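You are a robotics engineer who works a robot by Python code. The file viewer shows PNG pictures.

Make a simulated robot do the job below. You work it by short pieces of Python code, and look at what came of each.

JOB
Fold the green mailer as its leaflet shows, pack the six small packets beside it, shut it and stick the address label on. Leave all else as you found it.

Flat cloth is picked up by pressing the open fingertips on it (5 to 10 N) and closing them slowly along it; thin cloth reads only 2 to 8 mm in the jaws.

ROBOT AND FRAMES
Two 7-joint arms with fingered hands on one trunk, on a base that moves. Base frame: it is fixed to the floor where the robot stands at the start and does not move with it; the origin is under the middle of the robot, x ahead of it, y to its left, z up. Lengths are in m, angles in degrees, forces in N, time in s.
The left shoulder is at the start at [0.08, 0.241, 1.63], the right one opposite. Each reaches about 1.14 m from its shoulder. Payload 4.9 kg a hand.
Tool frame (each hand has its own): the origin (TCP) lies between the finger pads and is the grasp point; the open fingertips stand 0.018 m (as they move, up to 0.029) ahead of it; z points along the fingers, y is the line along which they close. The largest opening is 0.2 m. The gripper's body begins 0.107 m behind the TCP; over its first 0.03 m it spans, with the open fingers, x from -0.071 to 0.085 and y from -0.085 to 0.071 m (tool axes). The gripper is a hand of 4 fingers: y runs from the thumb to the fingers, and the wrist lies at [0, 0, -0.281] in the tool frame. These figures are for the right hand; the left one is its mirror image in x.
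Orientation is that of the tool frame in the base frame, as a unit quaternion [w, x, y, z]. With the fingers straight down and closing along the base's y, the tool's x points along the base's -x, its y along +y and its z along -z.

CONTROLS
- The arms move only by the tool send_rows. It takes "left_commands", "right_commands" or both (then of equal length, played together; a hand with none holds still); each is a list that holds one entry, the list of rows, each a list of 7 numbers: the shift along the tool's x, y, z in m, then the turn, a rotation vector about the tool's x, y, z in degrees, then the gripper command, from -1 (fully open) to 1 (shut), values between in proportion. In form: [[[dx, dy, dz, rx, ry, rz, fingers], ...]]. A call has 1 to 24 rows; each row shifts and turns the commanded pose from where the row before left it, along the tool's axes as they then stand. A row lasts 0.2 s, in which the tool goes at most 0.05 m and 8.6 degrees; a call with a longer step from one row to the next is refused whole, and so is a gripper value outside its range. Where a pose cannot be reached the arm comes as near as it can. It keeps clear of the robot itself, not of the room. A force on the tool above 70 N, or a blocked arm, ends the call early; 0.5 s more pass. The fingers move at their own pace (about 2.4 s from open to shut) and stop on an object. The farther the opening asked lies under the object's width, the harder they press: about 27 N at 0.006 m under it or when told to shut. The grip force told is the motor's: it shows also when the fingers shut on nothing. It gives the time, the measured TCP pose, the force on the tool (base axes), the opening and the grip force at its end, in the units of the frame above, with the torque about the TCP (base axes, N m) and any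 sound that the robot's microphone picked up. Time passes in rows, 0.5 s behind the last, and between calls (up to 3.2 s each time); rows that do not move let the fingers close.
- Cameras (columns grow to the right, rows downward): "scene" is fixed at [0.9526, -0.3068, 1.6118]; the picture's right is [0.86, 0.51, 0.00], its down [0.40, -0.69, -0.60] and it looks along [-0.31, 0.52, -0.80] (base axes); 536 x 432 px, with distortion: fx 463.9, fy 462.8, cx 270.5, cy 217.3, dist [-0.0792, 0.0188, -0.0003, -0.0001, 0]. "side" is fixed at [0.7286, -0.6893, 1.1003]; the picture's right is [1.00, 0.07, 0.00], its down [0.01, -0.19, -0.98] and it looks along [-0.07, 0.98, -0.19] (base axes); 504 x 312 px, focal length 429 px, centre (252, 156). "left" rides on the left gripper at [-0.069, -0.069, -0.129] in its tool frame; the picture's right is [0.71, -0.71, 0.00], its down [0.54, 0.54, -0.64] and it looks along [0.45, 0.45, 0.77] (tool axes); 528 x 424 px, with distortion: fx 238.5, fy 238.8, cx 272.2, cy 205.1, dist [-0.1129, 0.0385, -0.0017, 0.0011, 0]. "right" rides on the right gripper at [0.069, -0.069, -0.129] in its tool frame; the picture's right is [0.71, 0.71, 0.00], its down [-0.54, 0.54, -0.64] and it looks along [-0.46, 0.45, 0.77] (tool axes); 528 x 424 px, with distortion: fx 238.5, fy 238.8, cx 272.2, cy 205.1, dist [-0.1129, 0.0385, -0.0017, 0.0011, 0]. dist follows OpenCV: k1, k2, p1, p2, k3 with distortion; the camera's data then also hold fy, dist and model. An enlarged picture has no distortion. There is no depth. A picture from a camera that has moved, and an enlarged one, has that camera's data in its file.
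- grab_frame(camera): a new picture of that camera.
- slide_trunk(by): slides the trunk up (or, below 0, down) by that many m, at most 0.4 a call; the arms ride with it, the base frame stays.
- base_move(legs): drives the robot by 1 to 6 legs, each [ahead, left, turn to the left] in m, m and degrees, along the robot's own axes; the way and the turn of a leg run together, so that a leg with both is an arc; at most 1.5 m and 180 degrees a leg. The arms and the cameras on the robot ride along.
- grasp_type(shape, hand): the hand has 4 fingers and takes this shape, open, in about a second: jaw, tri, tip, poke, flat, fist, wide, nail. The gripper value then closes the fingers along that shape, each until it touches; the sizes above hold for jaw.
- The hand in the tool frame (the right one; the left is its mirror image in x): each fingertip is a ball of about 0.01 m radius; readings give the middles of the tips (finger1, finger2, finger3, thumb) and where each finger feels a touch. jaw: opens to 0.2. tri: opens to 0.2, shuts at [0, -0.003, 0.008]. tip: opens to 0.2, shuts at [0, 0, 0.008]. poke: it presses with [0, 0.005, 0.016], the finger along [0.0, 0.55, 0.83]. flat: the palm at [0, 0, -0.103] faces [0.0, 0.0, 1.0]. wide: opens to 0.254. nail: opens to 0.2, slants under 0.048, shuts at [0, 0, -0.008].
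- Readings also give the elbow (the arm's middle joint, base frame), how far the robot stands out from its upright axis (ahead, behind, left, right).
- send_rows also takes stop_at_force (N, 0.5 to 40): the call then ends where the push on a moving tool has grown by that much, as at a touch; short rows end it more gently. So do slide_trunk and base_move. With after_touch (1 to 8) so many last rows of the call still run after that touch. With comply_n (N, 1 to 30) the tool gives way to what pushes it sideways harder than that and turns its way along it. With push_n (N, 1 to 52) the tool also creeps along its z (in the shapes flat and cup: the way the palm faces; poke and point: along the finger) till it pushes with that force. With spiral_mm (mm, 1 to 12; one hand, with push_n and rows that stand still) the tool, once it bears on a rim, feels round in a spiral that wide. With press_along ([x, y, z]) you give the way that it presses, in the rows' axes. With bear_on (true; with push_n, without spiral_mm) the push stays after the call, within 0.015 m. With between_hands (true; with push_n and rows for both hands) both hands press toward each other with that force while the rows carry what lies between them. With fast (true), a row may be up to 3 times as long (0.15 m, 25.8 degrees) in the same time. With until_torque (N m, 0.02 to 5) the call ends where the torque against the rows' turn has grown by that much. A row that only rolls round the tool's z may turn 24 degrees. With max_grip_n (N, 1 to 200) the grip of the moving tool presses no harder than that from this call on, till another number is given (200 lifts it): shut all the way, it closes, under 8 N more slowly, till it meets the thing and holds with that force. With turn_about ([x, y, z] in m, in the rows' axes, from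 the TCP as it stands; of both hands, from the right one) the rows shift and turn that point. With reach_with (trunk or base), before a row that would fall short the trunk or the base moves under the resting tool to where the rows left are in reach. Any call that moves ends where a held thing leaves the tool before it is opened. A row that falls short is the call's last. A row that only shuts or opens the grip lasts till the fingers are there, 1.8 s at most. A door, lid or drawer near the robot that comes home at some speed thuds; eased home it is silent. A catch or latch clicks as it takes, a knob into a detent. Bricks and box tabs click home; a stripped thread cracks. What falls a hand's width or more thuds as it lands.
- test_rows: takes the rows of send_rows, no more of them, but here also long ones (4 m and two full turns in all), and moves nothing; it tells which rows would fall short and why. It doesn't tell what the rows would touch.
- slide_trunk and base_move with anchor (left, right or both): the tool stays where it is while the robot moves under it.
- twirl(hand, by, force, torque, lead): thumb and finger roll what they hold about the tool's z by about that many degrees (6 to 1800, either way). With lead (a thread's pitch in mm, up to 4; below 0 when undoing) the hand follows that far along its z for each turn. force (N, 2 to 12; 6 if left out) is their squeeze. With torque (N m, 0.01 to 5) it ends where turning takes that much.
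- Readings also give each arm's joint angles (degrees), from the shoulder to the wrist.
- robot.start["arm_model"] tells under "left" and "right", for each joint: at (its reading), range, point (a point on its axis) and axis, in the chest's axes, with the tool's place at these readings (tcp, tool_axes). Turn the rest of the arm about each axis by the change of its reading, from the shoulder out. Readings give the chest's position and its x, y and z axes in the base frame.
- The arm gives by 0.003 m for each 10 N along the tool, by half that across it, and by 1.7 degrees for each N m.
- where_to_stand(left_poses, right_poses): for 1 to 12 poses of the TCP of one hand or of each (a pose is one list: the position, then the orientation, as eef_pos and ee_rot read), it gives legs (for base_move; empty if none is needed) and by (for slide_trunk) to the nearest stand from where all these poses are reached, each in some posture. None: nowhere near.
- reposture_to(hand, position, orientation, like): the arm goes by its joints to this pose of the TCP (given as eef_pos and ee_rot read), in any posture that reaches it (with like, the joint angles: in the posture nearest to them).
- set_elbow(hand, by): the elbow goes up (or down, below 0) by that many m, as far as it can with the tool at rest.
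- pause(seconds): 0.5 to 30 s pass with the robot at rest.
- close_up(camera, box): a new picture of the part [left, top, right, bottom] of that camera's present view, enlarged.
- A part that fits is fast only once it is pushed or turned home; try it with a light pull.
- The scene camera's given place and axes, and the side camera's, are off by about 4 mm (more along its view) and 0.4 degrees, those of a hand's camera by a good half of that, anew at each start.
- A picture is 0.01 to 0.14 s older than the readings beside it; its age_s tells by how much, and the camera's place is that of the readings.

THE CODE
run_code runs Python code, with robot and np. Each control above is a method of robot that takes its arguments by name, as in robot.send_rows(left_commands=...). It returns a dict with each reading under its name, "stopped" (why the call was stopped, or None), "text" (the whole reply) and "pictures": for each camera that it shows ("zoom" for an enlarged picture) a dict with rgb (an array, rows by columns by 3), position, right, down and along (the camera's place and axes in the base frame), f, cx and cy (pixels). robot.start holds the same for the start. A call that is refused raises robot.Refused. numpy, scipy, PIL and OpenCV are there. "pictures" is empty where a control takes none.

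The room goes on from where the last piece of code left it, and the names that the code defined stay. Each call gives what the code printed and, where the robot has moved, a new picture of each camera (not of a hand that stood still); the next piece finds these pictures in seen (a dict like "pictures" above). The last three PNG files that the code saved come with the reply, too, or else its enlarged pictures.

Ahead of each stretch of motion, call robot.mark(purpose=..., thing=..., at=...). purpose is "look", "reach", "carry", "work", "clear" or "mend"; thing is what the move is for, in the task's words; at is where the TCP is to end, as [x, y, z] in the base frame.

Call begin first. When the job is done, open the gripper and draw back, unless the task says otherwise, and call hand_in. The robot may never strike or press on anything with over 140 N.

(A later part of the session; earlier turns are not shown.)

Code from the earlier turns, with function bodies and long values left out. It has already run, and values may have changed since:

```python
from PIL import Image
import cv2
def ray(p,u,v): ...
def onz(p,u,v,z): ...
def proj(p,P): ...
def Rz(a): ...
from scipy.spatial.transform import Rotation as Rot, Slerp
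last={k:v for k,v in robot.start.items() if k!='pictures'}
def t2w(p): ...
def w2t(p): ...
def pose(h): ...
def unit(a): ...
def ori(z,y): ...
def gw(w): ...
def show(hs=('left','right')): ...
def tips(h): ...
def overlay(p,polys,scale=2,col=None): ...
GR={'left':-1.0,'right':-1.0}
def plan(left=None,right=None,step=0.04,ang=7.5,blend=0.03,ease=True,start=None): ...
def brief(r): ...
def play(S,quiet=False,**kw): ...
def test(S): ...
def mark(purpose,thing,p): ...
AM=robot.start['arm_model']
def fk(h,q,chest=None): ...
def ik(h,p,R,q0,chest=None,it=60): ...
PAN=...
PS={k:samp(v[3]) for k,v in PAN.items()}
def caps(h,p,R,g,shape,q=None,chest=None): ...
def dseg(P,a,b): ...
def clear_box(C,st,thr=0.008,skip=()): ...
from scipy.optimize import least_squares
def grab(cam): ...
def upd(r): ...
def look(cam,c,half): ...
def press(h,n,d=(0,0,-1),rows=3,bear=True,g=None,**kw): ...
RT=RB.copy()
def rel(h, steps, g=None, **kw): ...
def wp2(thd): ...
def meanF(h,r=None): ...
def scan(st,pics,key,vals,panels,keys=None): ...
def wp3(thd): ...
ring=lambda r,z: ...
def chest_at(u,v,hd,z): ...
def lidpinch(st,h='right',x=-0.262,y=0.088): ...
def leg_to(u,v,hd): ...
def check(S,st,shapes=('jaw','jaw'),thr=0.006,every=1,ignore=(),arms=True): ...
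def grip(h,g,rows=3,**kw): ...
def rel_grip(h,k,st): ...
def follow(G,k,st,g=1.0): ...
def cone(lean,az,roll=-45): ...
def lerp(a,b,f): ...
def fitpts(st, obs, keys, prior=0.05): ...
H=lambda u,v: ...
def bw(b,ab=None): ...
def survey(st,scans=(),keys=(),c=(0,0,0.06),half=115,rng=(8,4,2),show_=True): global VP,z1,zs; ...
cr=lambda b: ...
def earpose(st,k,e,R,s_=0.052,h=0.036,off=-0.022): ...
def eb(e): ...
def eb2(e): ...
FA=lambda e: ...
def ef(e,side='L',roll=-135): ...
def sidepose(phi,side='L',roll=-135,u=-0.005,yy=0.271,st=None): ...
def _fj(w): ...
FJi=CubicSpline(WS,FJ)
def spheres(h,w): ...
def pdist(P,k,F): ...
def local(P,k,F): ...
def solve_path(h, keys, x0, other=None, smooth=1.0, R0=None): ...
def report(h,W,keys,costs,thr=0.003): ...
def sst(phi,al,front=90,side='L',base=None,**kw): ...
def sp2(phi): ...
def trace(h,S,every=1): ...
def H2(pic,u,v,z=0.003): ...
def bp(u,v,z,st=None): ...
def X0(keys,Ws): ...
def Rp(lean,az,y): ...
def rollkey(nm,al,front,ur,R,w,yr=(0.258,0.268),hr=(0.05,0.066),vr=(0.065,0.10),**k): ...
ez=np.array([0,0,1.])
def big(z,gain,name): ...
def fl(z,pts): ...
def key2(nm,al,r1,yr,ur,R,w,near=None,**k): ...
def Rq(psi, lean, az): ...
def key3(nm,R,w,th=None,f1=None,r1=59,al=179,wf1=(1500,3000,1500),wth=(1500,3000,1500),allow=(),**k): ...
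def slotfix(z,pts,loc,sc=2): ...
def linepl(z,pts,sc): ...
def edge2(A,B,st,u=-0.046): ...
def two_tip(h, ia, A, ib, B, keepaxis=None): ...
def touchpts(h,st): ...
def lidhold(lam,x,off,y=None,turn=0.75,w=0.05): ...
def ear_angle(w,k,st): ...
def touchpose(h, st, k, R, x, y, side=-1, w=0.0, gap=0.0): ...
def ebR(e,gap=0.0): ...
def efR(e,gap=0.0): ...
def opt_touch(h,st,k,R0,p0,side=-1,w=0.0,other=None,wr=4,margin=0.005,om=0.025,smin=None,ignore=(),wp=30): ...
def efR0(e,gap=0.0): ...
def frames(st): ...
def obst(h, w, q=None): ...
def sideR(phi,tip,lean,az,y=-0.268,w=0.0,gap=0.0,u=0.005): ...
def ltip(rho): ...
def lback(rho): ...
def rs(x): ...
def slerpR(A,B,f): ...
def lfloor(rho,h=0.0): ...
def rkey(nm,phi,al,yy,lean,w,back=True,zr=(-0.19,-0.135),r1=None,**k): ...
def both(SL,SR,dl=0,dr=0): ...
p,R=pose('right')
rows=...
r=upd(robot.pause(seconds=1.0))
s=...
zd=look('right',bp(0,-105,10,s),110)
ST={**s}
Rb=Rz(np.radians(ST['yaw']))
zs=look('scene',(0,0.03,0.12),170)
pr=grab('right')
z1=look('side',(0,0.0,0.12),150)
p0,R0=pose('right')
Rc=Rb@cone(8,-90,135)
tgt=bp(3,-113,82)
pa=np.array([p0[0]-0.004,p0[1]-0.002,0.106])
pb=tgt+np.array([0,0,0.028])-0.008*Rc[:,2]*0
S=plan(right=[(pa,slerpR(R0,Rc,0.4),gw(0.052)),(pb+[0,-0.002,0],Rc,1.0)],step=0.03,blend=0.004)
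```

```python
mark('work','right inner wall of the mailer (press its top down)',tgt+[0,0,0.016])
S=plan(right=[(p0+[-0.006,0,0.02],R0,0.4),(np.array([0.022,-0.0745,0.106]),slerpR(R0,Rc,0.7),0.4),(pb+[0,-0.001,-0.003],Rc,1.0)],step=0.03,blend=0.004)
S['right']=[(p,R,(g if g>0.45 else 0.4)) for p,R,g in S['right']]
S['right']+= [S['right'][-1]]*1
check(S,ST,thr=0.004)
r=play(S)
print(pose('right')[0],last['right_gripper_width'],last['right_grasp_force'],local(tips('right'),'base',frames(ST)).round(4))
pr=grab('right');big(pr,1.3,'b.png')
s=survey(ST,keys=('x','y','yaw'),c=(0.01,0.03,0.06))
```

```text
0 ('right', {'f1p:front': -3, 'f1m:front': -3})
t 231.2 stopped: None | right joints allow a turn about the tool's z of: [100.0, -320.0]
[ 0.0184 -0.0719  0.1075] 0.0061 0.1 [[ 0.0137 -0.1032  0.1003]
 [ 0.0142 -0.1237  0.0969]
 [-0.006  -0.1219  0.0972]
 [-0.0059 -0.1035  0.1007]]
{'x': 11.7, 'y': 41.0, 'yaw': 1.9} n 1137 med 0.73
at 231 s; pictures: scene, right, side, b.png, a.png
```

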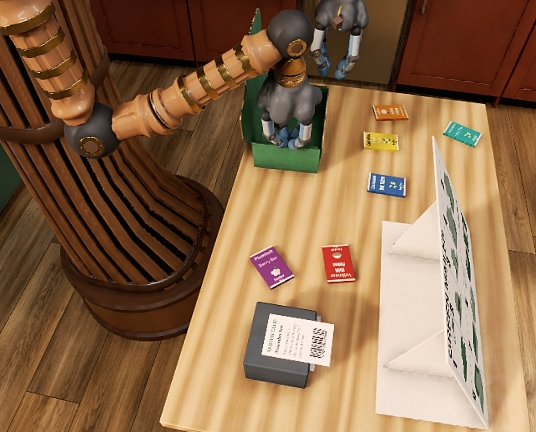

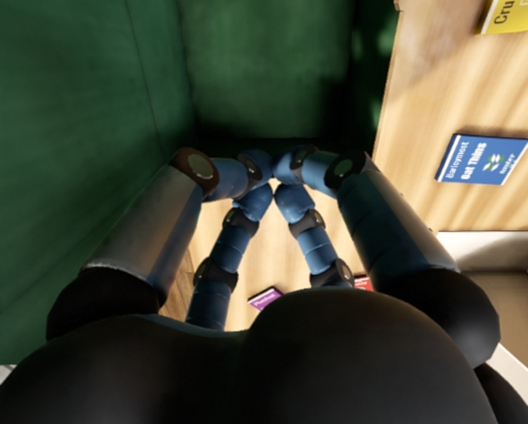

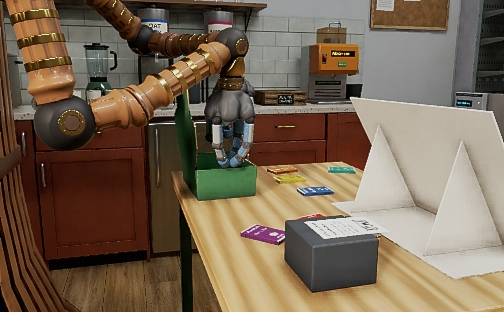

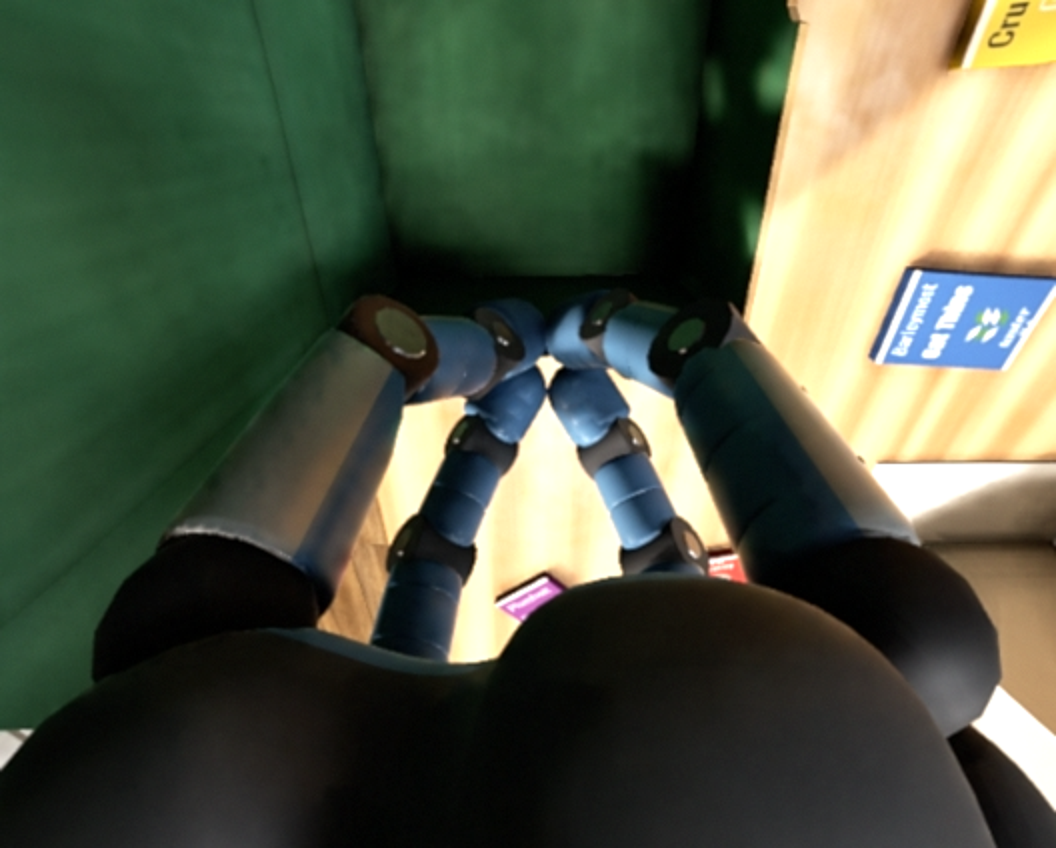

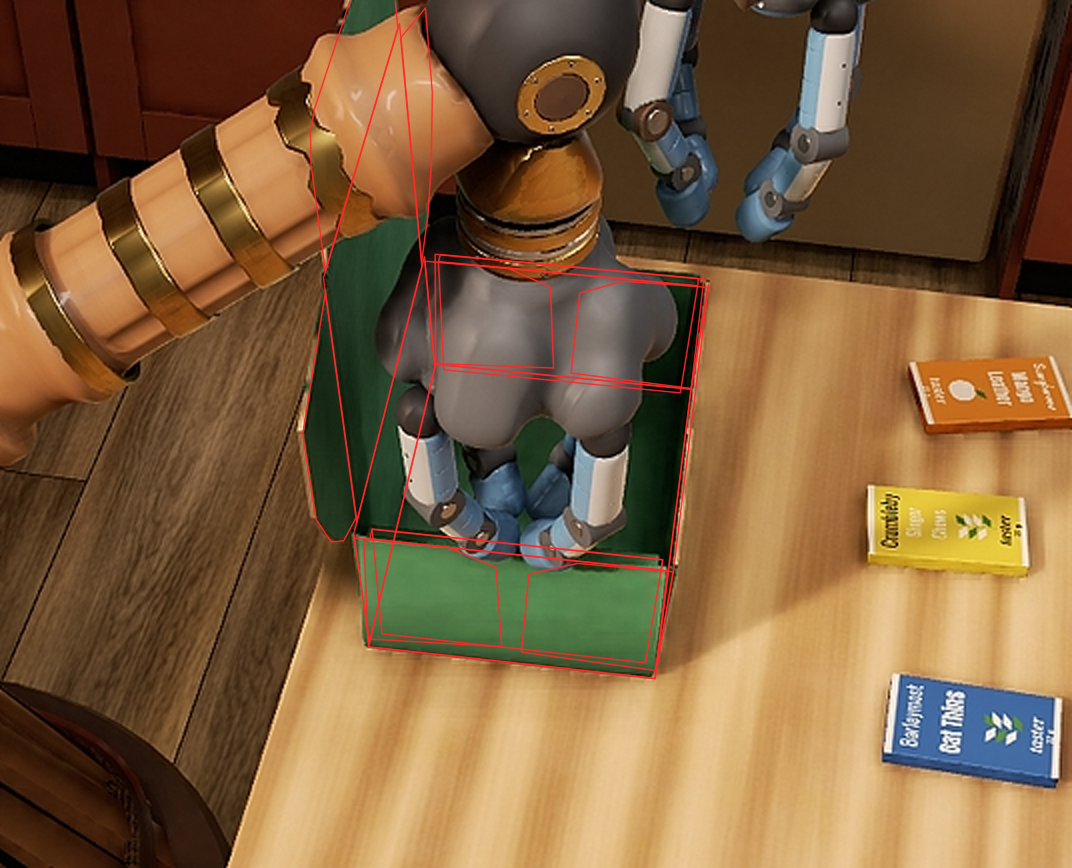

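```python
ST={**s};ST['y']-=0.0005
r=rel('right',[(-0.002,-0.007,-0.004),(0,0,-0.004)],stop_at_force=4)
print(pose('right')[0],last['right_force'],local(tips('right'),'base',frames(ST)).round(4))
r=press('right',32,rows=8,bear=False)
print(pose('right')[0],last['right_force'],last['right_mean force'],local(tips('right'),'base',frames(ST)).round(4))
print(r['text'][-600:])
```

```text
t 232.6 stopped: stopped in row 2 (right hand): the force on the tool changed by as much as was asked; the commanded pose now lies on the row's line, as far along as the tool got | right joints allow a turn about the tool's z of: [100.0, -320.0] | heard: click, click | stopped in row 2 (right hand): the force on the tool changed by as much as was asked; the commanded pose now lies on the row's line, as far along as the tool got
[ 0.016  -0.0806  0.1039] [0.3, -0.2, -0.3] [[ 0.0076 -0.1148  0.0959]
 [ 0.008  -0.1282  0.0933]
 [-0.0051 -0.1275  0.093 ]
 [-0.0055 -0.1147  0.0961]]
t 234.5 stopped: None | left_mean force: [-0.02, 0.12, 0.14] | right_mean force: [-0.77, 0.68, 27.05] | right joints allow a turn about the tool's z of: [100.0, -320.0]
[ 0.0164 -0.0794  0.1021] [-1.6, 0.4, 32.2] [-0.77, 0.68, 27.05] [[ 0.0082 -0.1136  0.0942]
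 [ 0.0086 -0.1269  0.0916]
 [-0.0045 -0.1262  0.0911]
 [-0.0049 -0.1135  0.0943]]
0.0
right_grasp_force: 27.1
right_shape: jaw
right_fingertips: [[0.0089, 0.0015, 0.0088], [-0.0004, 0.0114, 0.0095], [-0.0092, 0.0017, 0.0099], [-0.0003, -0.0078, 0.0086]]
right_joint angles: [37.4, 3.7, -55.1, 115.4, 12.1, -114.2, 66.0]
right_elbow: [0.3081, 0.1011, 1.0063]
right joints allow a turn about the tool's z of: [100.0, -320.0]
trunk travel left (down, up): [-0.469, 0.371]
robot x, y, heading: [0.0887, 0.2856, 19.5]
stands out: [0.661, 0.3, 0.631, 0.348]
chest position: [0.091, 0.2881, 1.4503]
chest axes: [[0.9435, 0.3314, -0.0017], [-0.3314, 0.9435, -0.0014], [0.0012, 0.0019, 1.0]]
at 235 s; pictures: scene, right, side
```

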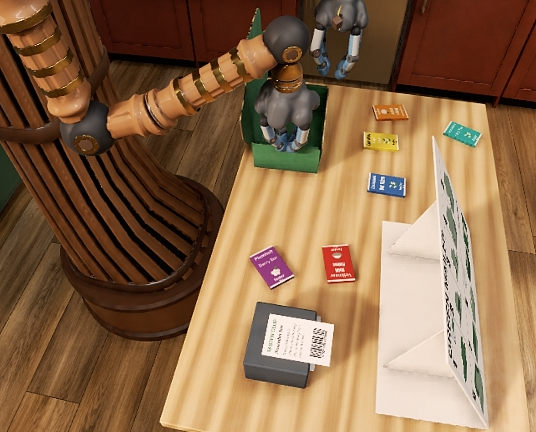

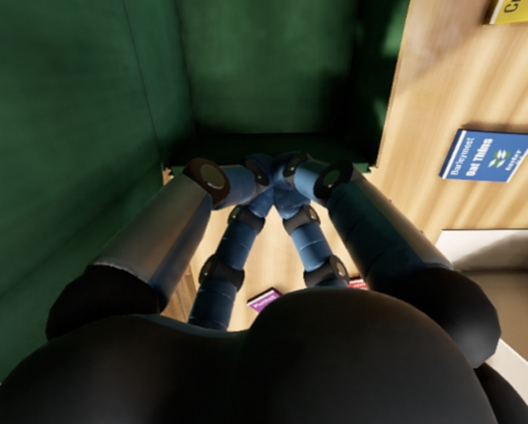

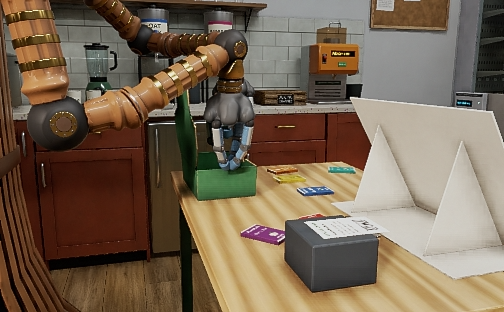

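```python
PK0=dict(orange=(0.26,0.19),yellow=(0.235,0.07),blue=(0.26,-0.08),teal=(0.45,0.14),red=(0.165,-0.32),purple=(0.03,-0.35))
ZP={k:look('scene',(*c,0.01),45) for k,c in PK0.items()}
def rect_view(p,c,z=0.012,half=0.075,res=0.0004):
    n=int(2*half/res);uu,vv=np.meshgrid(c[0]-half+(np.arange(n)+0.5)*res,c[1]+half-(np.arange(n)+0.5)*res)
    P=np.c_[uu.ravel(),vv.ravel(),np.full(n*n,z)];uv=proj(p,t2w(P)).astype(np.float32)
    im=cv2.remap(p['rgb'],uv[:,0].reshape(n,n),uv[:,1].reshape(n,n),cv2.INTER_CUBIC)
    return im
ims=[rect_view(ZP[k],c) for k,c in PK0.items()]
Image.fromarray(np.vstack([np.hstack(ims[:3]),np.hstack(ims[3:])])).save('a.png')
for w in(0,0.057,0.085,0.09,0.1,0.11,0.12):print(w,np.round(FJi(w),4).tolist())
```

```text
0 [[0.055, -0.112], [0.0507, -0.0461], [0.0293, -0.0094], [0.01, 0.008]]
0.057 [[0.055, -0.112], [0.0737, -0.0487], [0.058, -0.0092], [0.0385, 0.008]]
0.085 [[0.055, -0.112], [0.082, -0.0518], [0.0704, -0.0109], [0.0525, 0.008]]
0.09 [[0.055, -0.112], [0.0832, -0.0523], [0.0726, -0.0112], [0.055, 0.008]]
0.1 [[0.055, -0.112], [0.0855, -0.0535], [0.0767, -0.0119], [0.06, 0.008]]
0.11 [[0.055, -0.112], [0.0877, -0.0547], [0.0806, -0.0128], [0.065, 0.008]]
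0.12 [[0.055, -0.112], [0.0895, -0.0558], [0.0845, -0.0136], [0.07, 0.008]]
at 235 s; pictures: a.png
```

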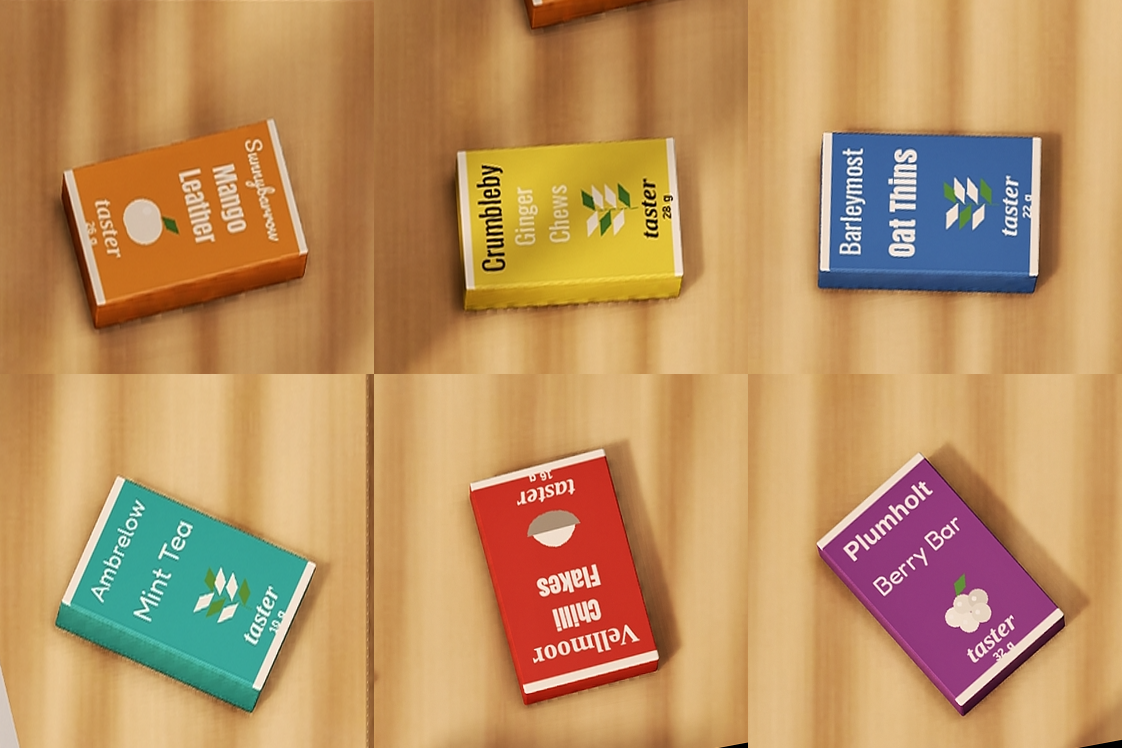

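```python
CN=dict(orange=[(63,173),(273,119),(307,253),(97,306)],yellow=[(457,152),(674,138),(683,275),(466,290)],blue=[(822,132),(1041,138),(1038,276),(819,270)],teal=[(119,476),(316,563),(258,691),(62,603)],red=[(604,449),(659,661),(524,695),(470,484)],purple=[(921,453),(1064,614),(961,707),(817,545)])
BT=dict(orange=(96,327),yellow=(465,310),blue=(818,289),teal=(55,624))
cam=w2t(ZP['blue']['position']);print(cam)
PK={}
for i,(k,c) in enumerate(PK0.items()):
    f=lambda x,y:np.array([c[0]-0.075+(x-374*(i%3)+0.5)*0.0004,c[1]+0.075-(y-374*(i//3)+0.5)*0.0004])
    Q=np.array([f(*a) for a in CN[k]]);e=(Q[1]-Q[0]+Q[2]-Q[3])/2;e2=(Q[3]-Q[0]+Q[2]-Q[1])/2
    yaw=(np.degrees(np.arctan2(e[1],e[0]))+np.degrees(np.arctan2(e2[1],e2[0]))%360-270)/2 if False else np.degrees(np.arctan2(e[1],e[0]))
    PK[k]=dict(c=Q.mean(0),yaw=yaw,L=np.linalg.norm(e),W=np.linalg.norm(e2))
    th=''
    if k in BT:
        d=f(*BT[k])-Q[3];th=np.linalg.norm(d)/np.linalg.norm(Q[3]-cam[:2])*(cam[2])
    print(k,Q.mean(0).round(4),round(yaw,1),round(np.degrees(np.arctan2(e2[1],e2[0]))+90,1),round(PK[k]['L'],4),round(PK[k]['W'],4),th)
def pkbox(k,z0=0,h=0.012,P=None):
    P=P or PK[k];R=Rz(np.radians(P['yaw']));c=np.array([*P['c'],z0])
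    T=np.array([[a*0.0435,b*0.0277,0] for a,b in((-1,-1),(1,-1),(1,1),(-1,1))])@R.T+c
    return [t2w(T),t2w(T+[0,0,h])]
z2=look('side',(0.25,-0.05,0.0),110)
Image.fromarray(overlay(z2,sum([pkbox(k) for k in PK],[]),2,col=(255,40,40))).save('a.png')
pr=grab('right');pl=grab('left')
Image.fromarray(overlay(pr,sum([pkbox(k) for k in ('blue','yellow','purple','red')],[]),2,col=(255,40,40))).save('b.png')
Image.fromarray(overlay(pl,sum([pkbox(k) for k in PK],[]),2,col=(255,40,40))).save('c.png')
for h in('left','right'):print(h,AM[h]['range'],fk(h,last[h+'_joint angles'])[2].round(3).tolist())
```

```text
[ 0.1237 -0.8445  0.8306]
orange [0.2592 0.1797] 14.3 14.3 0.0867 0.0551 0.0070410677865681125
yellow [0.2386 0.0593] 3.8 3.7 0.087 0.0551 0.007591301292578349
blue [ 0.258  -0.0868] -1.6 -1.2 0.0876 0.0552 0.008578952465883508
teal [0.4507 0.1311] -24.0 -24.3 0.086 0.0559 0.007307564596156215
red [ 0.1663 -0.3245] -75.6 -75.6 0.0874 0.0555 
purple [ 0.0323 -0.3575] -48.4 -48.2 0.0864 0.0555 
left [[-107.0, 107.0], [-66.0, 124.0], [-147.0, 147.0], [2.0, 147.0], [-164.0, 164.0], [-115.0, 115.0], [-172.0, 172.0]] [[-0.417, 0.243, 0.781], [-0.417, 0.243, 0.67], [-0.353, 0.34, 0.604], [-0.172, 0.543, 0.443], [-0.067, 0.455, 0.421], [0.094, 0.226, 0.418], [0.092, 0.211, 0.35]]
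right [[-107.0, 107.0], [-66.0, 124.0], [-147.0, 147.0], [2.0, 147.0], [-164.0, 164.0], [-115.0, 115.0], [-172.0, 172.0]] [[-0.418, -0.239, 0.781], [-0.417, -0.239, 0.671], [-0.41, -0.245, 0.537], [-0.354, -0.245, 0.226], [-0.225, -0.202, 0.251], [0.01, -0.12, 0.381], [0.011, -0.11, 0.311]]
at 235 s; pictures: a.png, b.png, c.png
```

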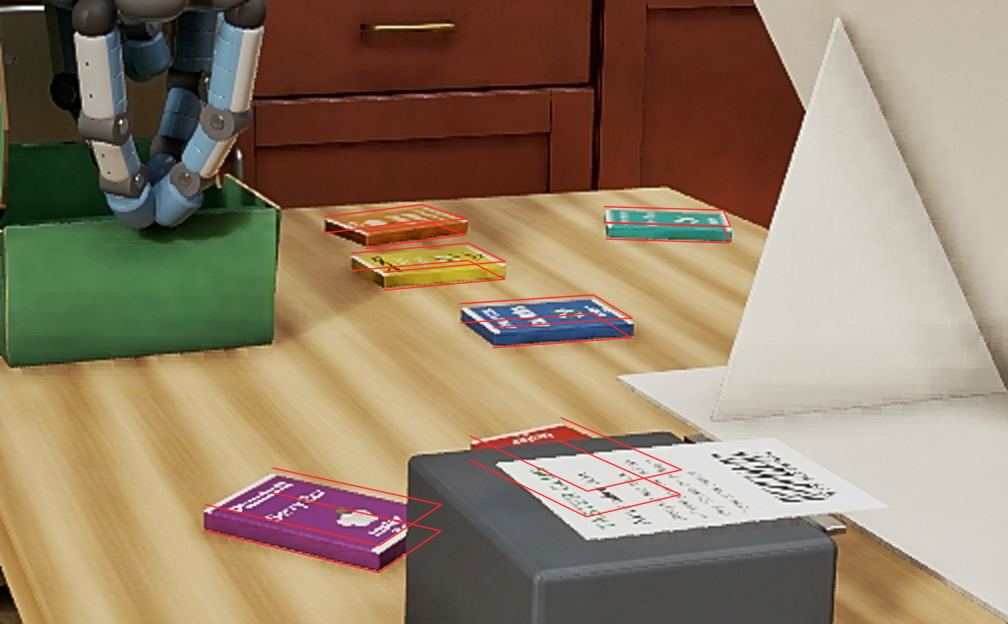

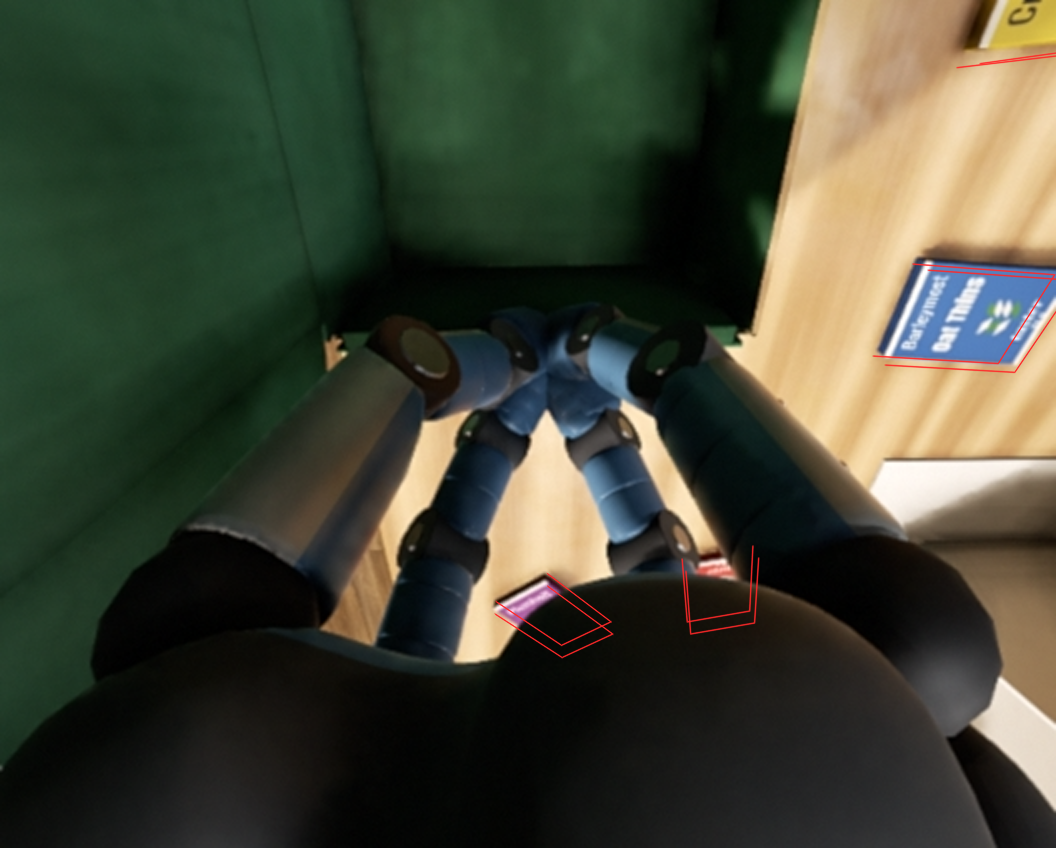

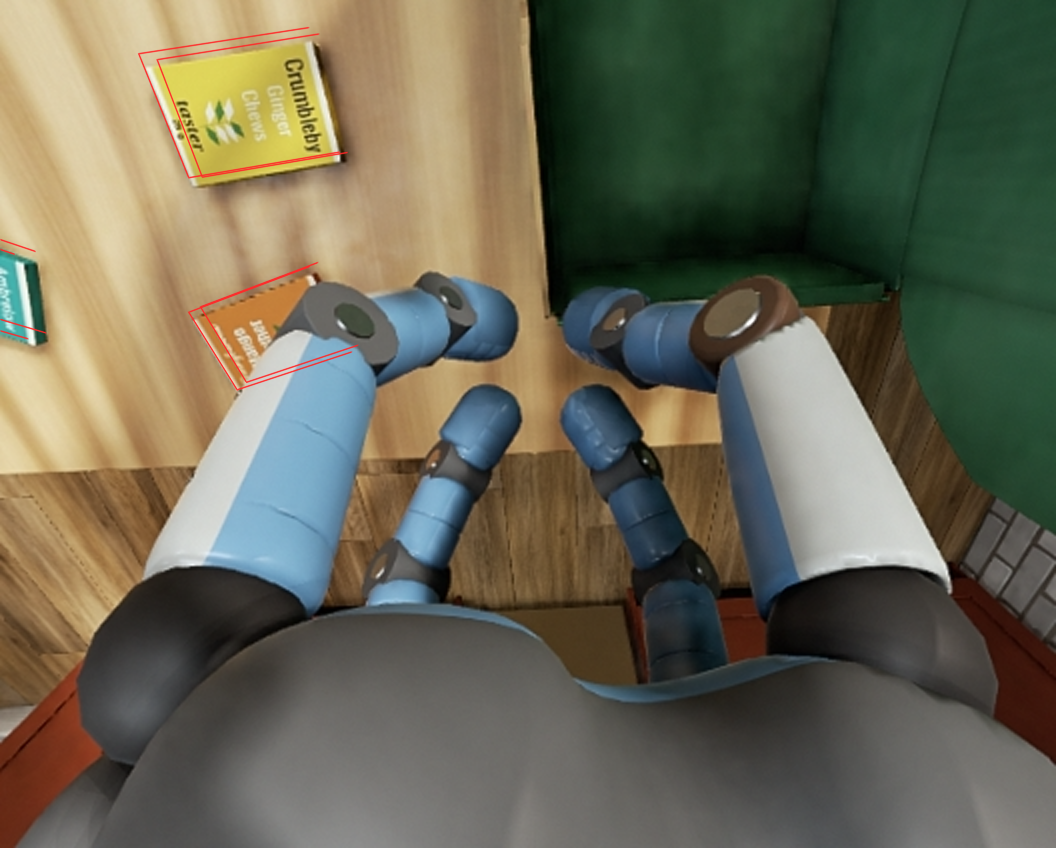

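```python
for k,P in PK.items():
    if 'c0' not in P:P['c0']=P['c'].copy()
    P['c']=cam[:2]+(P['c0']-cam[:2])*(cam[2]-0.008)/(cam[2]-0.012);print(k,P['c'].round(4))
Image.fromarray(overlay(z2,sum([pkbox(k,h=0.008) for k in PK],[]),2,col=(255,40,40))).save('a.png')
zr=look('right',(*PK['blue']['c'],0),90)
Image.fromarray(overlay(zr,sum([pkbox(k,h=0.008) for k in ('blue',)],[]),2,col=(255,40,40))).save('b.png')
zl=look('left',(*PK['yellow']['c'],0),90)
Image.fromarray(overlay(zl,sum([pkbox(k,h=0.008) for k in ('yellow',)],[]),2,col=(255,40,40))).save('c.png')
q=[19.9,4.0,-40.8,105.7,5.7,-107.6,65.0]
for w in S['right']:q,e=ik('right',w[0],w[1],q)
print(q.round(1),last['right_joint angles'])
```

```text
orange [0.2599 0.1847]
yellow [0.2392 0.0637]
blue [ 0.2587 -0.0831]
teal [0.4523 0.1359]
red [ 0.1665 -0.322 ]
purple [ 0.0319 -0.3551]
[  46.2    8.9  -68.1  114.3   17.3 -113.9   72.6] [37.4, 3.7, -55.1, 115.4, 12.1, -114.2, 66.0]
at 235 s; pictures: a.png, b.png, c.png
```

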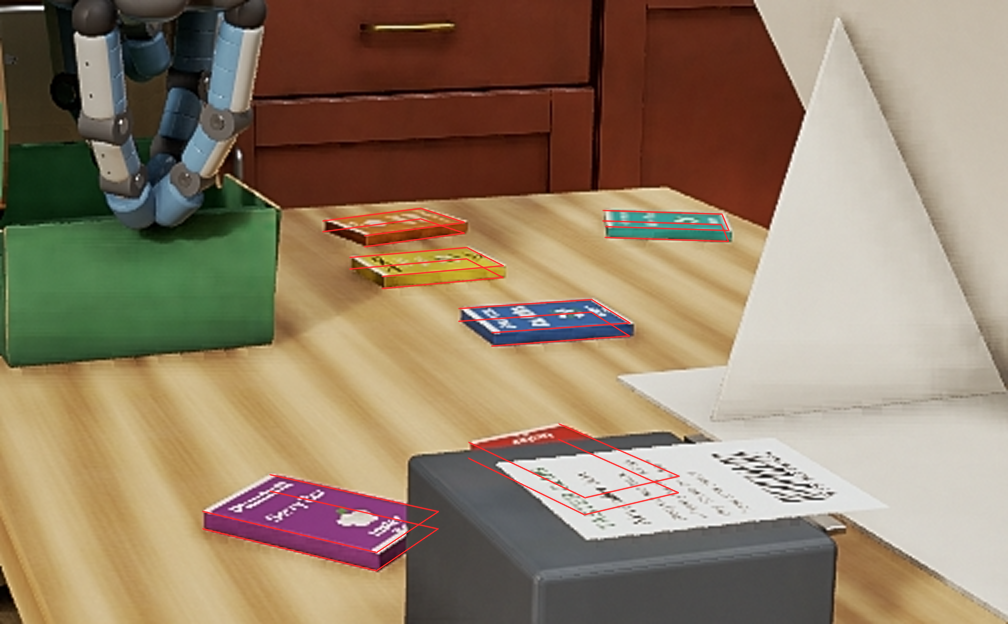

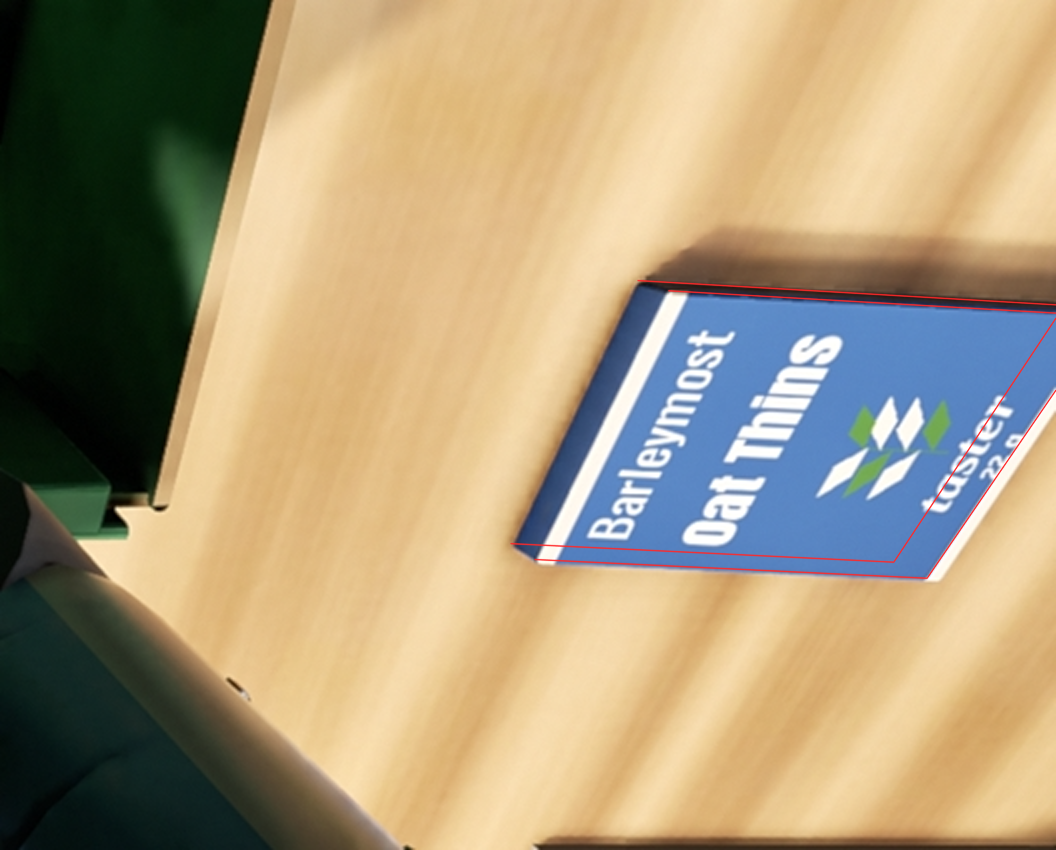

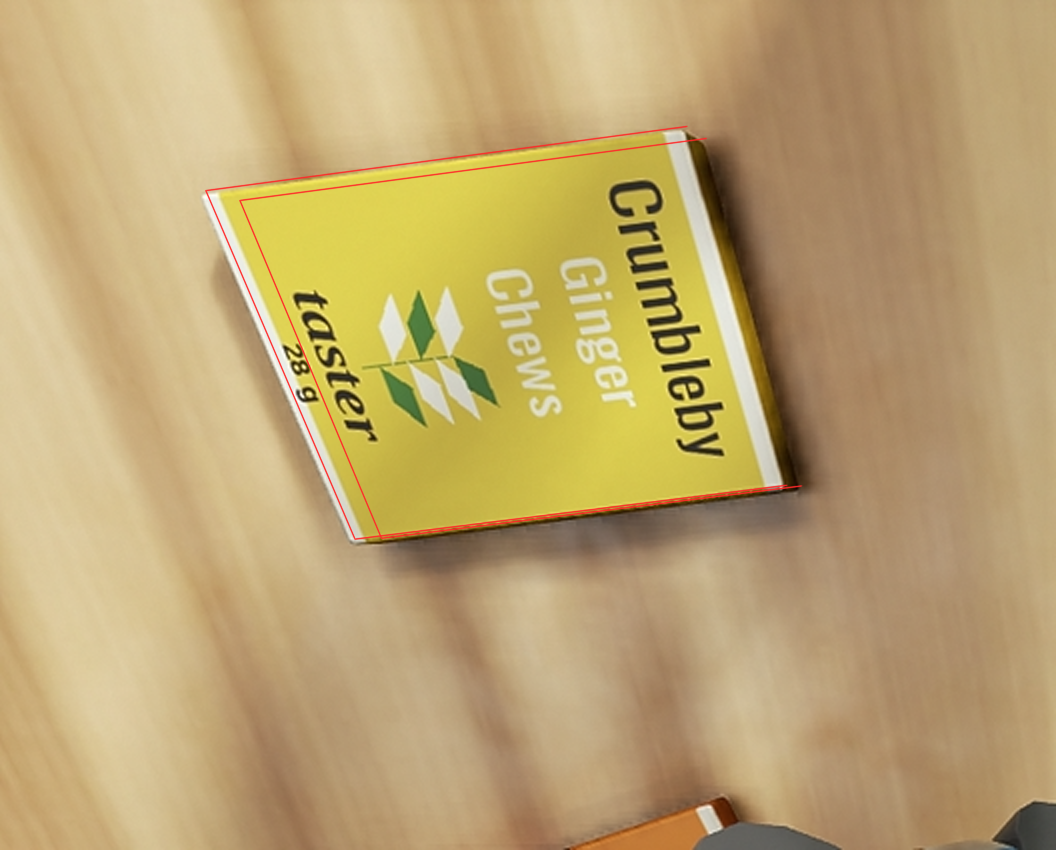

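```python
def chest_at(u,v=0.001,z=1.45,hd=0): return (np.array([u,v,z-0.78]),Rz(np.radians(hd)))
def swivel(h,pts):
    S_,E,W=pts[1],pts[3],pts[5];a=unit(W-S_);d=unit(np.array([0,0,-1.])-a*(-a[2]));o=np.cross(a,d)*(1 if h=='left' else -1);e=E-S_
    return np.degrees(np.arctan2(e@o,e@d))
def iksw(h,p,R,sw,chest=None,q0=None):
    rg=np.array(AM[h]['range'],float);q0=np.clip(np.array(last[h+'_joint angles'] if q0 is None else q0,float),rg[:,0]+1,rg[:,1]-1)
    def rs(q):
        pp,RR,pts,_=fk(h,q,chest);return np.r_[(pp-p)*1000,300*Rot.from_matrix(R@RR.T).as_rotvec(),0.3*((swivel(h,pts)-sw+180)%360-180)]
    so=least_squares(rs,q0,bounds=(rg[:,0],rg[:,1]),max_nfev=60);return so.x,np.linalg.norm(so.fun[:6]),swivel(h,fk(h,so.x,chest)[2])
for h in('left','right'):print(h,swivel(h,fk(h,last[h+'_joint angles'])[2]))
print(w2t(last['chest position']))
def Rgrip(h,yaw):
    # 2+2 grip, camera toward the inner side, packet's long side at heading yaw
    return Rz(np.radians(yaw))@(ori([0,0,-1],[1,-1,0]) if h=='right' else ori([0,0,-1],[1,1,0]))
for bu,cz in((-0.494,1.45),(-0.404,1.45),(-0.404,1.40)):
  for h,vv in(('right',0),('right',-30)):
    for sw in(30,60,80,100,120):
        ch=chest_at(bu,z=cz);p=bp(-1,vv,21);R=Rgrip(h,ST['yaw']);q,e,s_=iksw(h,p,R,sw,ch)
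        C=caps(h,p,R,gw(0.096),'jaw',q,ch)
        print(bu,cz,h,vv,sw,round(s_),round(e,1),q.round(0),fk(h,q,ch)[2][3].round(2),{k:v for k,v in clear_box(C,ST,0.06).items() if k[:4] in('fore','uppe','wris')})
print(clear_box(C,ST,0.008))
```

```text
left 72.02922934828301
right 3.7018094381144113
[-0.4913  0.0029  0.6703]
-0.494 1.45 right 0 30 30 0.0 [  28.   24.  -81.   97.   24. -100.   99.] [-0.23 -0.29  0.27] {'wrist:lid': 9, 'fore:lid': 4, 'wrist:tuck': 9, 'fore:tuck': -42, 'fore:dR': 9}
-0.494 1.45 right 0 60 60 0.0 [  27.   46. -101.   97.   45.  -87.  118.] [-0.12 -0.35  0.35] {'wrist:lid': 9, 'fore:lid': 9, 'wrist:tuck': 9, 'fore:tuck': 4, 'fore:dR': 9}
-0.494 1.45 right 0 80 80 0.0 [  22.   59. -112.   97.   56.  -75.  128.] [-0.06 -0.35  0.43] {'wrist:lid': 9, 'wrist:tuck': 9, 'fore:tuck': 9}
-0.494 1.45 right 0 100 100 0.0 [  15.   72. -123.   97.   66.  -61.  137.] [-0.01 -0.32  0.51] {'wrist:lid': 9, 'wrist:tuck': 9, 'fore:tuck': 9}
-0.494 1.45 right 0 120 120 0.0 [   6.   83. -135.   97.   75.  -47.  143.] [ 0.02 -0.26  0.59] {'wrist:lid': 9, 'wrist:tuck': 9, 'fore:tuck': 9}
-0.494 1.45 right -30 30 30 0.0 [  35.   24.  -85.   99.   24. -101.   97.] [-0.25 -0.31  0.26] {'wrist:lid': 9, 'fore:lid': 8, 'wrist:tuck': 9, 'fore:tuck': -29, 'fore:dR': 9}
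-0.494 1.45 right -30 60 60 0.0 [  33.   46. -103.   99.   44.  -87.  116.] [-0.13 -0.37  0.35] {'wrist:lid': 9, 'fore:lid': 9, 'wrist:tuck': 9, 'fore:tuck': 9, 'fore:dR': 9}
-0.494 1.45 right -30 80 80 0.0 [  27.   59. -113.   99.   55.  -75.  127.] [-0.07 -0.38  0.43] {'wrist:lid': 9, 'wrist:tuck': 9, 'fore:tuck': 9}
-0.494 1.45 right -30 100 100 0.0 [  19.   72. -124.   99.   64.  -62.  135.] [-0.01 -0.35  0.51] {'wrist:lid': 9, 'wrist:tuck': 9, 'fore:tuck': 9}
-0.494 1.45 right -30 120 120 0.0 [   9.   84. -136.   99.   72.  -47.  142.] [ 0.02 -0.29  0.59] {'wrist:lid': 9, 'wrist:tuck': 9, 'fore:tuck': 9}
-0.404 1.45 right 0 30 4 1.2 [-107.   -3.   65.  108.    3. -107.   86.] [-0.29 -0.24  0.22] {'wrist:lid': 9, 'fore:lid': -9, 'wrist:tuck': 9, 'fore:tuck': -55, 'fore:dR': 1}
-0.404 1.45 right 0 60 4 2.4 [-107.   -4.   65.  108.    3. -106.   86.] [-0.29 -0.24  0.22] {'wrist:lid': 9, 'fore:lid': -8, 'wrist:tuck': 9, 'fore:tuck': -54, 'fore:dR': 0}
-0.404 1.45 right 0 80 5 3.2 [-107.   -4.   64.  108.    4. -106.   87.] [-0.29 -0.24  0.22] {'wrist:lid': 9, 'fore:lid': -8, 'wrist:tuck': 9, 'fore:tuck': -55, 'fore:dR': 0}
-0.404 1.45 right 0 100 5 4.0 [-107.   -4.   64.  108.    4. -106.   87.] [-0.29 -0.24  0.22] {'wrist:lid': 9, 'fore:lid': -8, 'wrist:tuck': 9, 'fore:tuck': -55, 'fore:dR': 0}
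-0.404 1.45 right 0 120 6 4.8 [-107.   -5.   64.  108.    4. -106.   87.] [-0.29 -0.25  0.22] {'wrist:lid': 9, 'fore:lid': -8, 'wrist:tuck': 9, 'fore:tuck': -54, 'fore:dR': 0}
-0.404 1.45 right -30 30 11 0.8 [-107.   -9.   64.  110.    8. -106.   89.] [-0.28 -0.28  0.23] {'wrist:lid': 9, 'fore:lid': -6, 'wrist:tuck': 9, 'fore:tuck': -43, 'fore:dR': 2}
-0.404 1.45 right -30 60 11 2.0 [-107.   -9.   64.  110.    9. -106.   89.] [-0.28 -0.28  0.23] {'wrist:lid': 9, 'fore:lid': -6, 'wrist:tuck': 9, 'fore:tuck': -42, 'fore:dR': 2}
-0.404 1.45 right -30 80 12 2.8 [-107.  -10.   63.  110.    9. -106.   90.] [-0.28 -0.28  0.23] {'wrist:lid': 9, 'fore:lid': -5, 'wrist:tuck': 9, 'fore:tuck': -42, 'fore:dR': 2}
-0.404 1.45 right -30 100 12 3.6 [-107.  -10.   63.  111.    9. -106.   90.] [-0.28 -0.29  0.23] {'wrist:lid': 9, 'fore:lid': -5, 'wrist:tuck': 9, 'fore:tuck': -41, 'fore:dR': 3}
-0.404 1.45 right -30 120 12 4.4 [-107.  -10.   63.  111.   10. -105.   90.] [-0.28 -0.29  0.23] {'wrist:lid': 9, 'fore:lid': -5, 'wrist:tuck': 9, 'fore:tuck': -41, 'fore:dR': 3}
-0.404 1.4 right 0 30 30 0.0 [  40.   24.  -98.  113.   25. -108.  110.] [-0.17 -0.32  0.21] {'wrist:lid': 9, 'fore:lid': -5, 'wrist:tuck': 9, 'fore:tuck': -20, 'fore:dR': -1}
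-0.404 1.4 right 0 60 60 0.0 [  31.   47. -108.  113.   45.  -93.  131.] [-0.03 -0.37  0.31] {'wrist:lid': 9, 'fore:lid': 9, 'wrist:tuck': 9, 'fore:tuck': 9, 'fore:dR': 9}
-0.404 1.4 right 0 80 80 0.0 [  24.   62. -116.  113.   54.  -80.  142.] [ 0.04 -0.36  0.4 ] {'wrist:lid': 9, 'wrist:tuck': 9, 'fore:tuck': 9}
-0.404 1.4 right 0 100 100 0.0 [  15.   76. -125.  113.   62.  -65.  152.] [ 0.09 -0.32  0.49] {'wrist:lid': 9, 'wrist:tuck': 9, 'fore:tuck': 9}
-0.404 1.4 right 0 120 120 0.0 [   5.   89. -135.  113.   67.  -50.  161.] [ 0.12 -0.25  0.58] {'wrist:lid': 9, 'wrist:tuck': 9, 'fore:tuck': 9}
-0.404 1.4 right -30 30 6 1.1 [-107.   -5.   67.  116.    5. -114.   85.] [-0.29 -0.25  0.17] {'wrist:lid': 9, 'fore:lid': -24, 'wrist:tuck': 9, 'fore:tuck': -51, 'fore:dR': -16}
-0.404 1.4 right -30 60 7 2.5 [-107.   -6.   67.  116.    6. -113.   86.] [-0.28 -0.26  0.17] {'wrist:lid': 9, 'fore:lid': -23, 'wrist:tuck': 9, 'fore:tuck': -50, 'fore:dR': -16}
-0.404 1.4 right -30 80 7 3.3 [-107.   -6.   66.  116.    6. -113.   86.] [-0.28 -0.26  0.17] {'wrist:lid': 9, 'fore:lid': -23, 'wrist:tuck': 9, 'fore:tuck': -49, 'fore:dR': -15}
-0.404 1.4 right -30 100 8 4.2 [-107.   -6.   66.  116.    7. -113.   87.] [-0.28 -0.26  0.17] {'wrist:lid': 9, 'fore:lid': -23, 'wrist:tuck': 9, 'fore:tuck': -48, 'fore:dR': -15}
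-0.404 1.4 right -30 120 8 5.0 [-107.   -7.   66.  116.    7. -113.   87.] [-0.28 -0.26  0.17] {'wrist:lid': 9, 'fore:lid': -22, 'wrist:tuck': 9, 'fore:tuck': -47, 'fore:dR': -15}
{'f1d:base': 1, 'f1t:base': 0, 'f2d:base': 1, 'f2t:base': 0, 'f3d:base': 1, 'f3t:base': 0, 'thd:base': 1, 'tht:base': 0, 'f1p:front': 4, 'f1m:front': 6, 'f2p:front': 4, 'f2m:front': 6, 'f3p:back': 5, 'f3m:back': 7, 'thp:back': 5, 'thm:back': 7, 'f3p:lid': 6, 'thp:lid': 6, 'fore:lid': -22, 'fore:tuck': -47, 'fore:dR': -15, 'f2p:rR': 5, 'f2m:rR': 7, 'f3p:rR': 5, 'f3m:rR': 7, 'f2p:iR': 4, 'f2m:iR': 6, 'f3p:iR': 4, 'f3m:iR': 6, 'f1d:table': 3, 'f1t:table': 3, 'f2d:table': 3, 'f2t:table': 3, 'f3d:table': 3, 'f3t:table': 3, 'thd:table': 3, 'tht:table': 3}
at 235 s; pictures: none, as the robot has not moved
```

```python
def cbox(C,st,thr=0.06,names=None):
    F=frames(st);out={}
    for k in PAN:
        P=PS[k]@F[k][0].T+F[k][1]
        for n,a,b,r in C:
            if names and n[:4] not in names:continue
            d=dseg(P,a,b).min()-r-0.0015
            if d<thr:out[n+':'+k]=min(out.get(n+':'+k,999),round(float(d)*1000))
    return out
SEED={'right':[25,60,-112,100,55,-78,130],'left':[25,60,-112,100,55,-78,130]}
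ch=chest_at(-0.411,z=1.35)
for h,ks in(('right',('blue','red','purple','box')),('left',('orange','yellow','teal','box'))):
  for k in ks:
    for sw in(70,90):
        if k=='box':p=bp(-1,0,21);R=Rgrip(h,ST['yaw'])
        else:p=np.array([*PK[k]['c'],0.018]);R=Rgrip(h,PK[k]['yaw'])
        q,e,s_=iksw(h,p,R,sw,ch,SEED[h]);C=caps(h,p,R,gw(0.1),'jaw',q,ch)
        o={}
        for nm,lo,hi in(('disp',(0.015,-0.595,0),(0.168,-0.465,0.078)),('leaf',(0.295,-0.62,0),(0.47,-0.18,0.268)),('leaffoot',(0.25,-0.62,0),(0.47,-0.18,0.12))):
            d=min((np.linalg.norm(np.maximum(0,np.maximum(np.array(lo)-P,P-np.array(hi))))-r,n) for n,a,b,r in C for P in np.linspace(a,b,8))
            if d[0]<0.05:o[nm]=(round(d[0]*1000),d[1])
        print(h,k,sw,round(s_),round(e,1),q.round(0),fk(h,q,ch)[2][3].round(2),cbox(C,ST,0.06,('fore','uppe')),o)
zz=look('scene',(0.27,-0.33,0.08),110);big(zz,1,'a.png')
```

```text
right blue 70 70 0.0 [ 32.  59. -93.  89.  59. -87. 104.] [ 0.01 -0.41  0.34] {} {'leaf': (20, 'f2p'), 'leaffoot': (20, 'f2p')}
right blue 90 90 0.0 [  30.   72. -107.   89.   72.  -74.  110.] [ 0.05 -0.42  0.43] {} {'leaf': (20, 'f2p'), 'leaffoot': (20, 'f2p')}
right red 70 70 0.0 [  69.   58. -102.  107.   56.  -89.  163.] [-0.16 -0.57  0.33] {} {'leaf': (12, 'cam'), 'leaffoot': (-5, 'f1p')}
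right red 90 90 0.0 [  63.   73. -113.  107.   66.  -75.  171.] [-0.11 -0.6   0.42] {} {'leaf': (12, 'cam'), 'leaffoot': (-5, 'f1p')}
right purple 70 70 0.0 [  90.   58. -115.  125.   50.  -91.  135.] [-0.3  -0.61  0.32] {} {'disp': (10, 'f2p')}
right purple 90 90 0.0 [  81.   73. -121.  125.   57.  -77.  146.] [-0.23 -0.65  0.42] {} {'disp': (10, 'f2p')}
right box 70 70 0.0 [  27.   58. -108.  117.   54.  -91.  138.] [ 0.01 -0.37  0.32] {'fore:tuck': 38} {}
right box 90 90 0.0 [  20.   73. -116.  117.   62.  -76.  147.] [ 0.07 -0.35  0.42] {'fore:tuck': 40} {}
left orange 70 70 0.0 [ 44.  59. -94.  92.  59. -87. 109.] [-0.03  0.48  0.34] {} {}
left orange 90 90 0.0 [  41.   72. -108.   92.   71.  -74.  115.] [0.01 0.49 0.43] {} {}
left yellow 70 70 0.0 [ 32.  59. -94.  91.  59. -87. 110.] [0.01 0.41 0.34] {} {}
left yellow 90 90 0.0 [  29.   72. -107.   91.   72.  -74.  116.] [0.05 0.41 0.43] {} {}
left teal 70 70 0.0 [ 11.  66. -77.  37.  65. -79.  47.] [0.08 0.28 0.4 ] {} {}
left teal 90 90 0.0 [ 11.  72. -96.  37.  84. -72.  49.] [0.09 0.28 0.43] {} {}
left box 70 70 0.0 [  41.   57. -112.  123.   51.  -91.  135.] [-0.03  0.45  0.32] {'fore:lid': 58, 'fore:tuck': 34} {}
left box 90 90 0.0 [  33.   73. -120.  123.   59.  -76.  146.] [0.04 0.44 0.42] {'fore:tuck': 40} {}
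at 235 s; pictures: a.png
```

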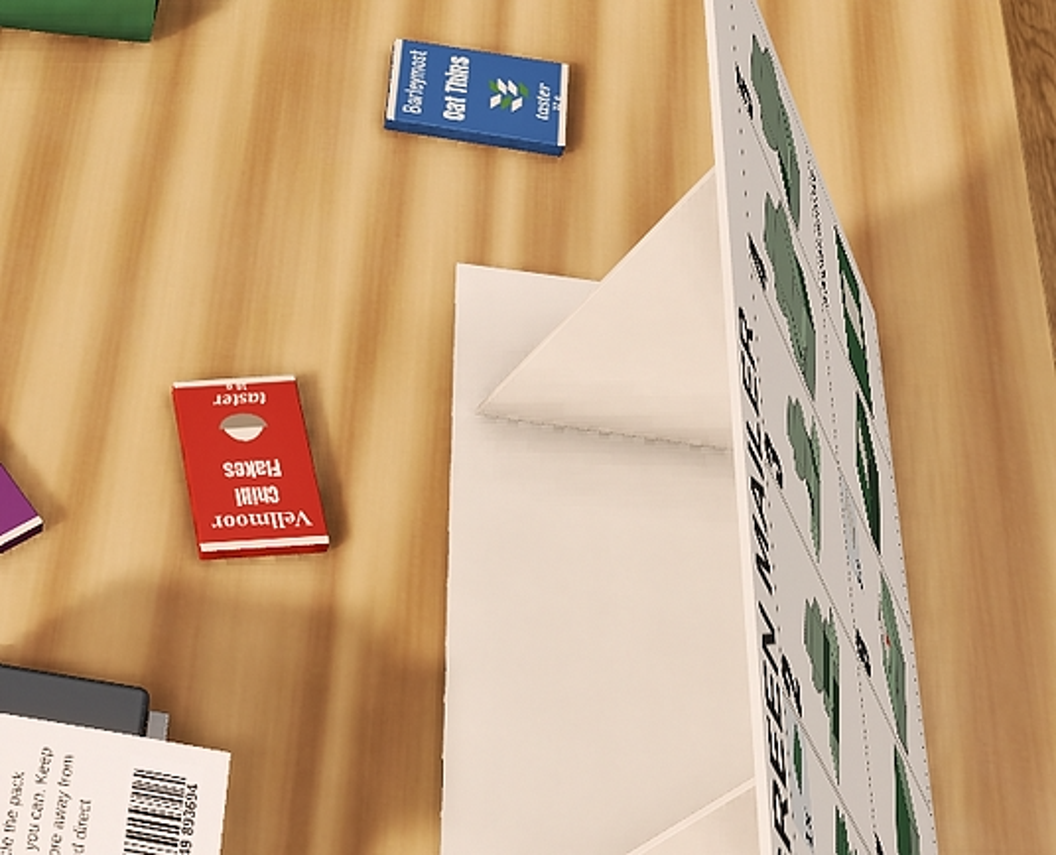

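```python
sc=zz['rgb'].shape[1]/1056
A0=w2t(onz(zz,476*sc,413*sc,0.782));print('strut foot',A0)
c0=w2t(onz(zz,457*sc,264*sc,0.782));print('base corner',c0)
k2=z2['rgb'].shape[1]/1008
def onv(p,x,y,v):
    o,d=ray(p,x,y);o=w2t(o);d=RT.T@d;return o+d*(v-o[1])/d[1]
AP=onv(z2,838*k2,17*k2,A0[1]);print('apex',AP,'foot',onv(z2,717*k2,417*k2,A0[1]))
z3=look('side',(0.33,-0.3,0.15),130);big(z3,1,'a.png')
z4=look('scene',(0.33,-0.3,0.2),150);big(z4,1,'b.png')
```

```text
strut foot [ 0.2656 -0.2738  0.002 ]
base corner [ 0.2537 -0.1901  0.002 ]
apex [ 0.3271 -0.2738  0.2063] foot [ 0.2703 -0.2738  0.0035]
at 235 s; pictures: a.png, b.png
```

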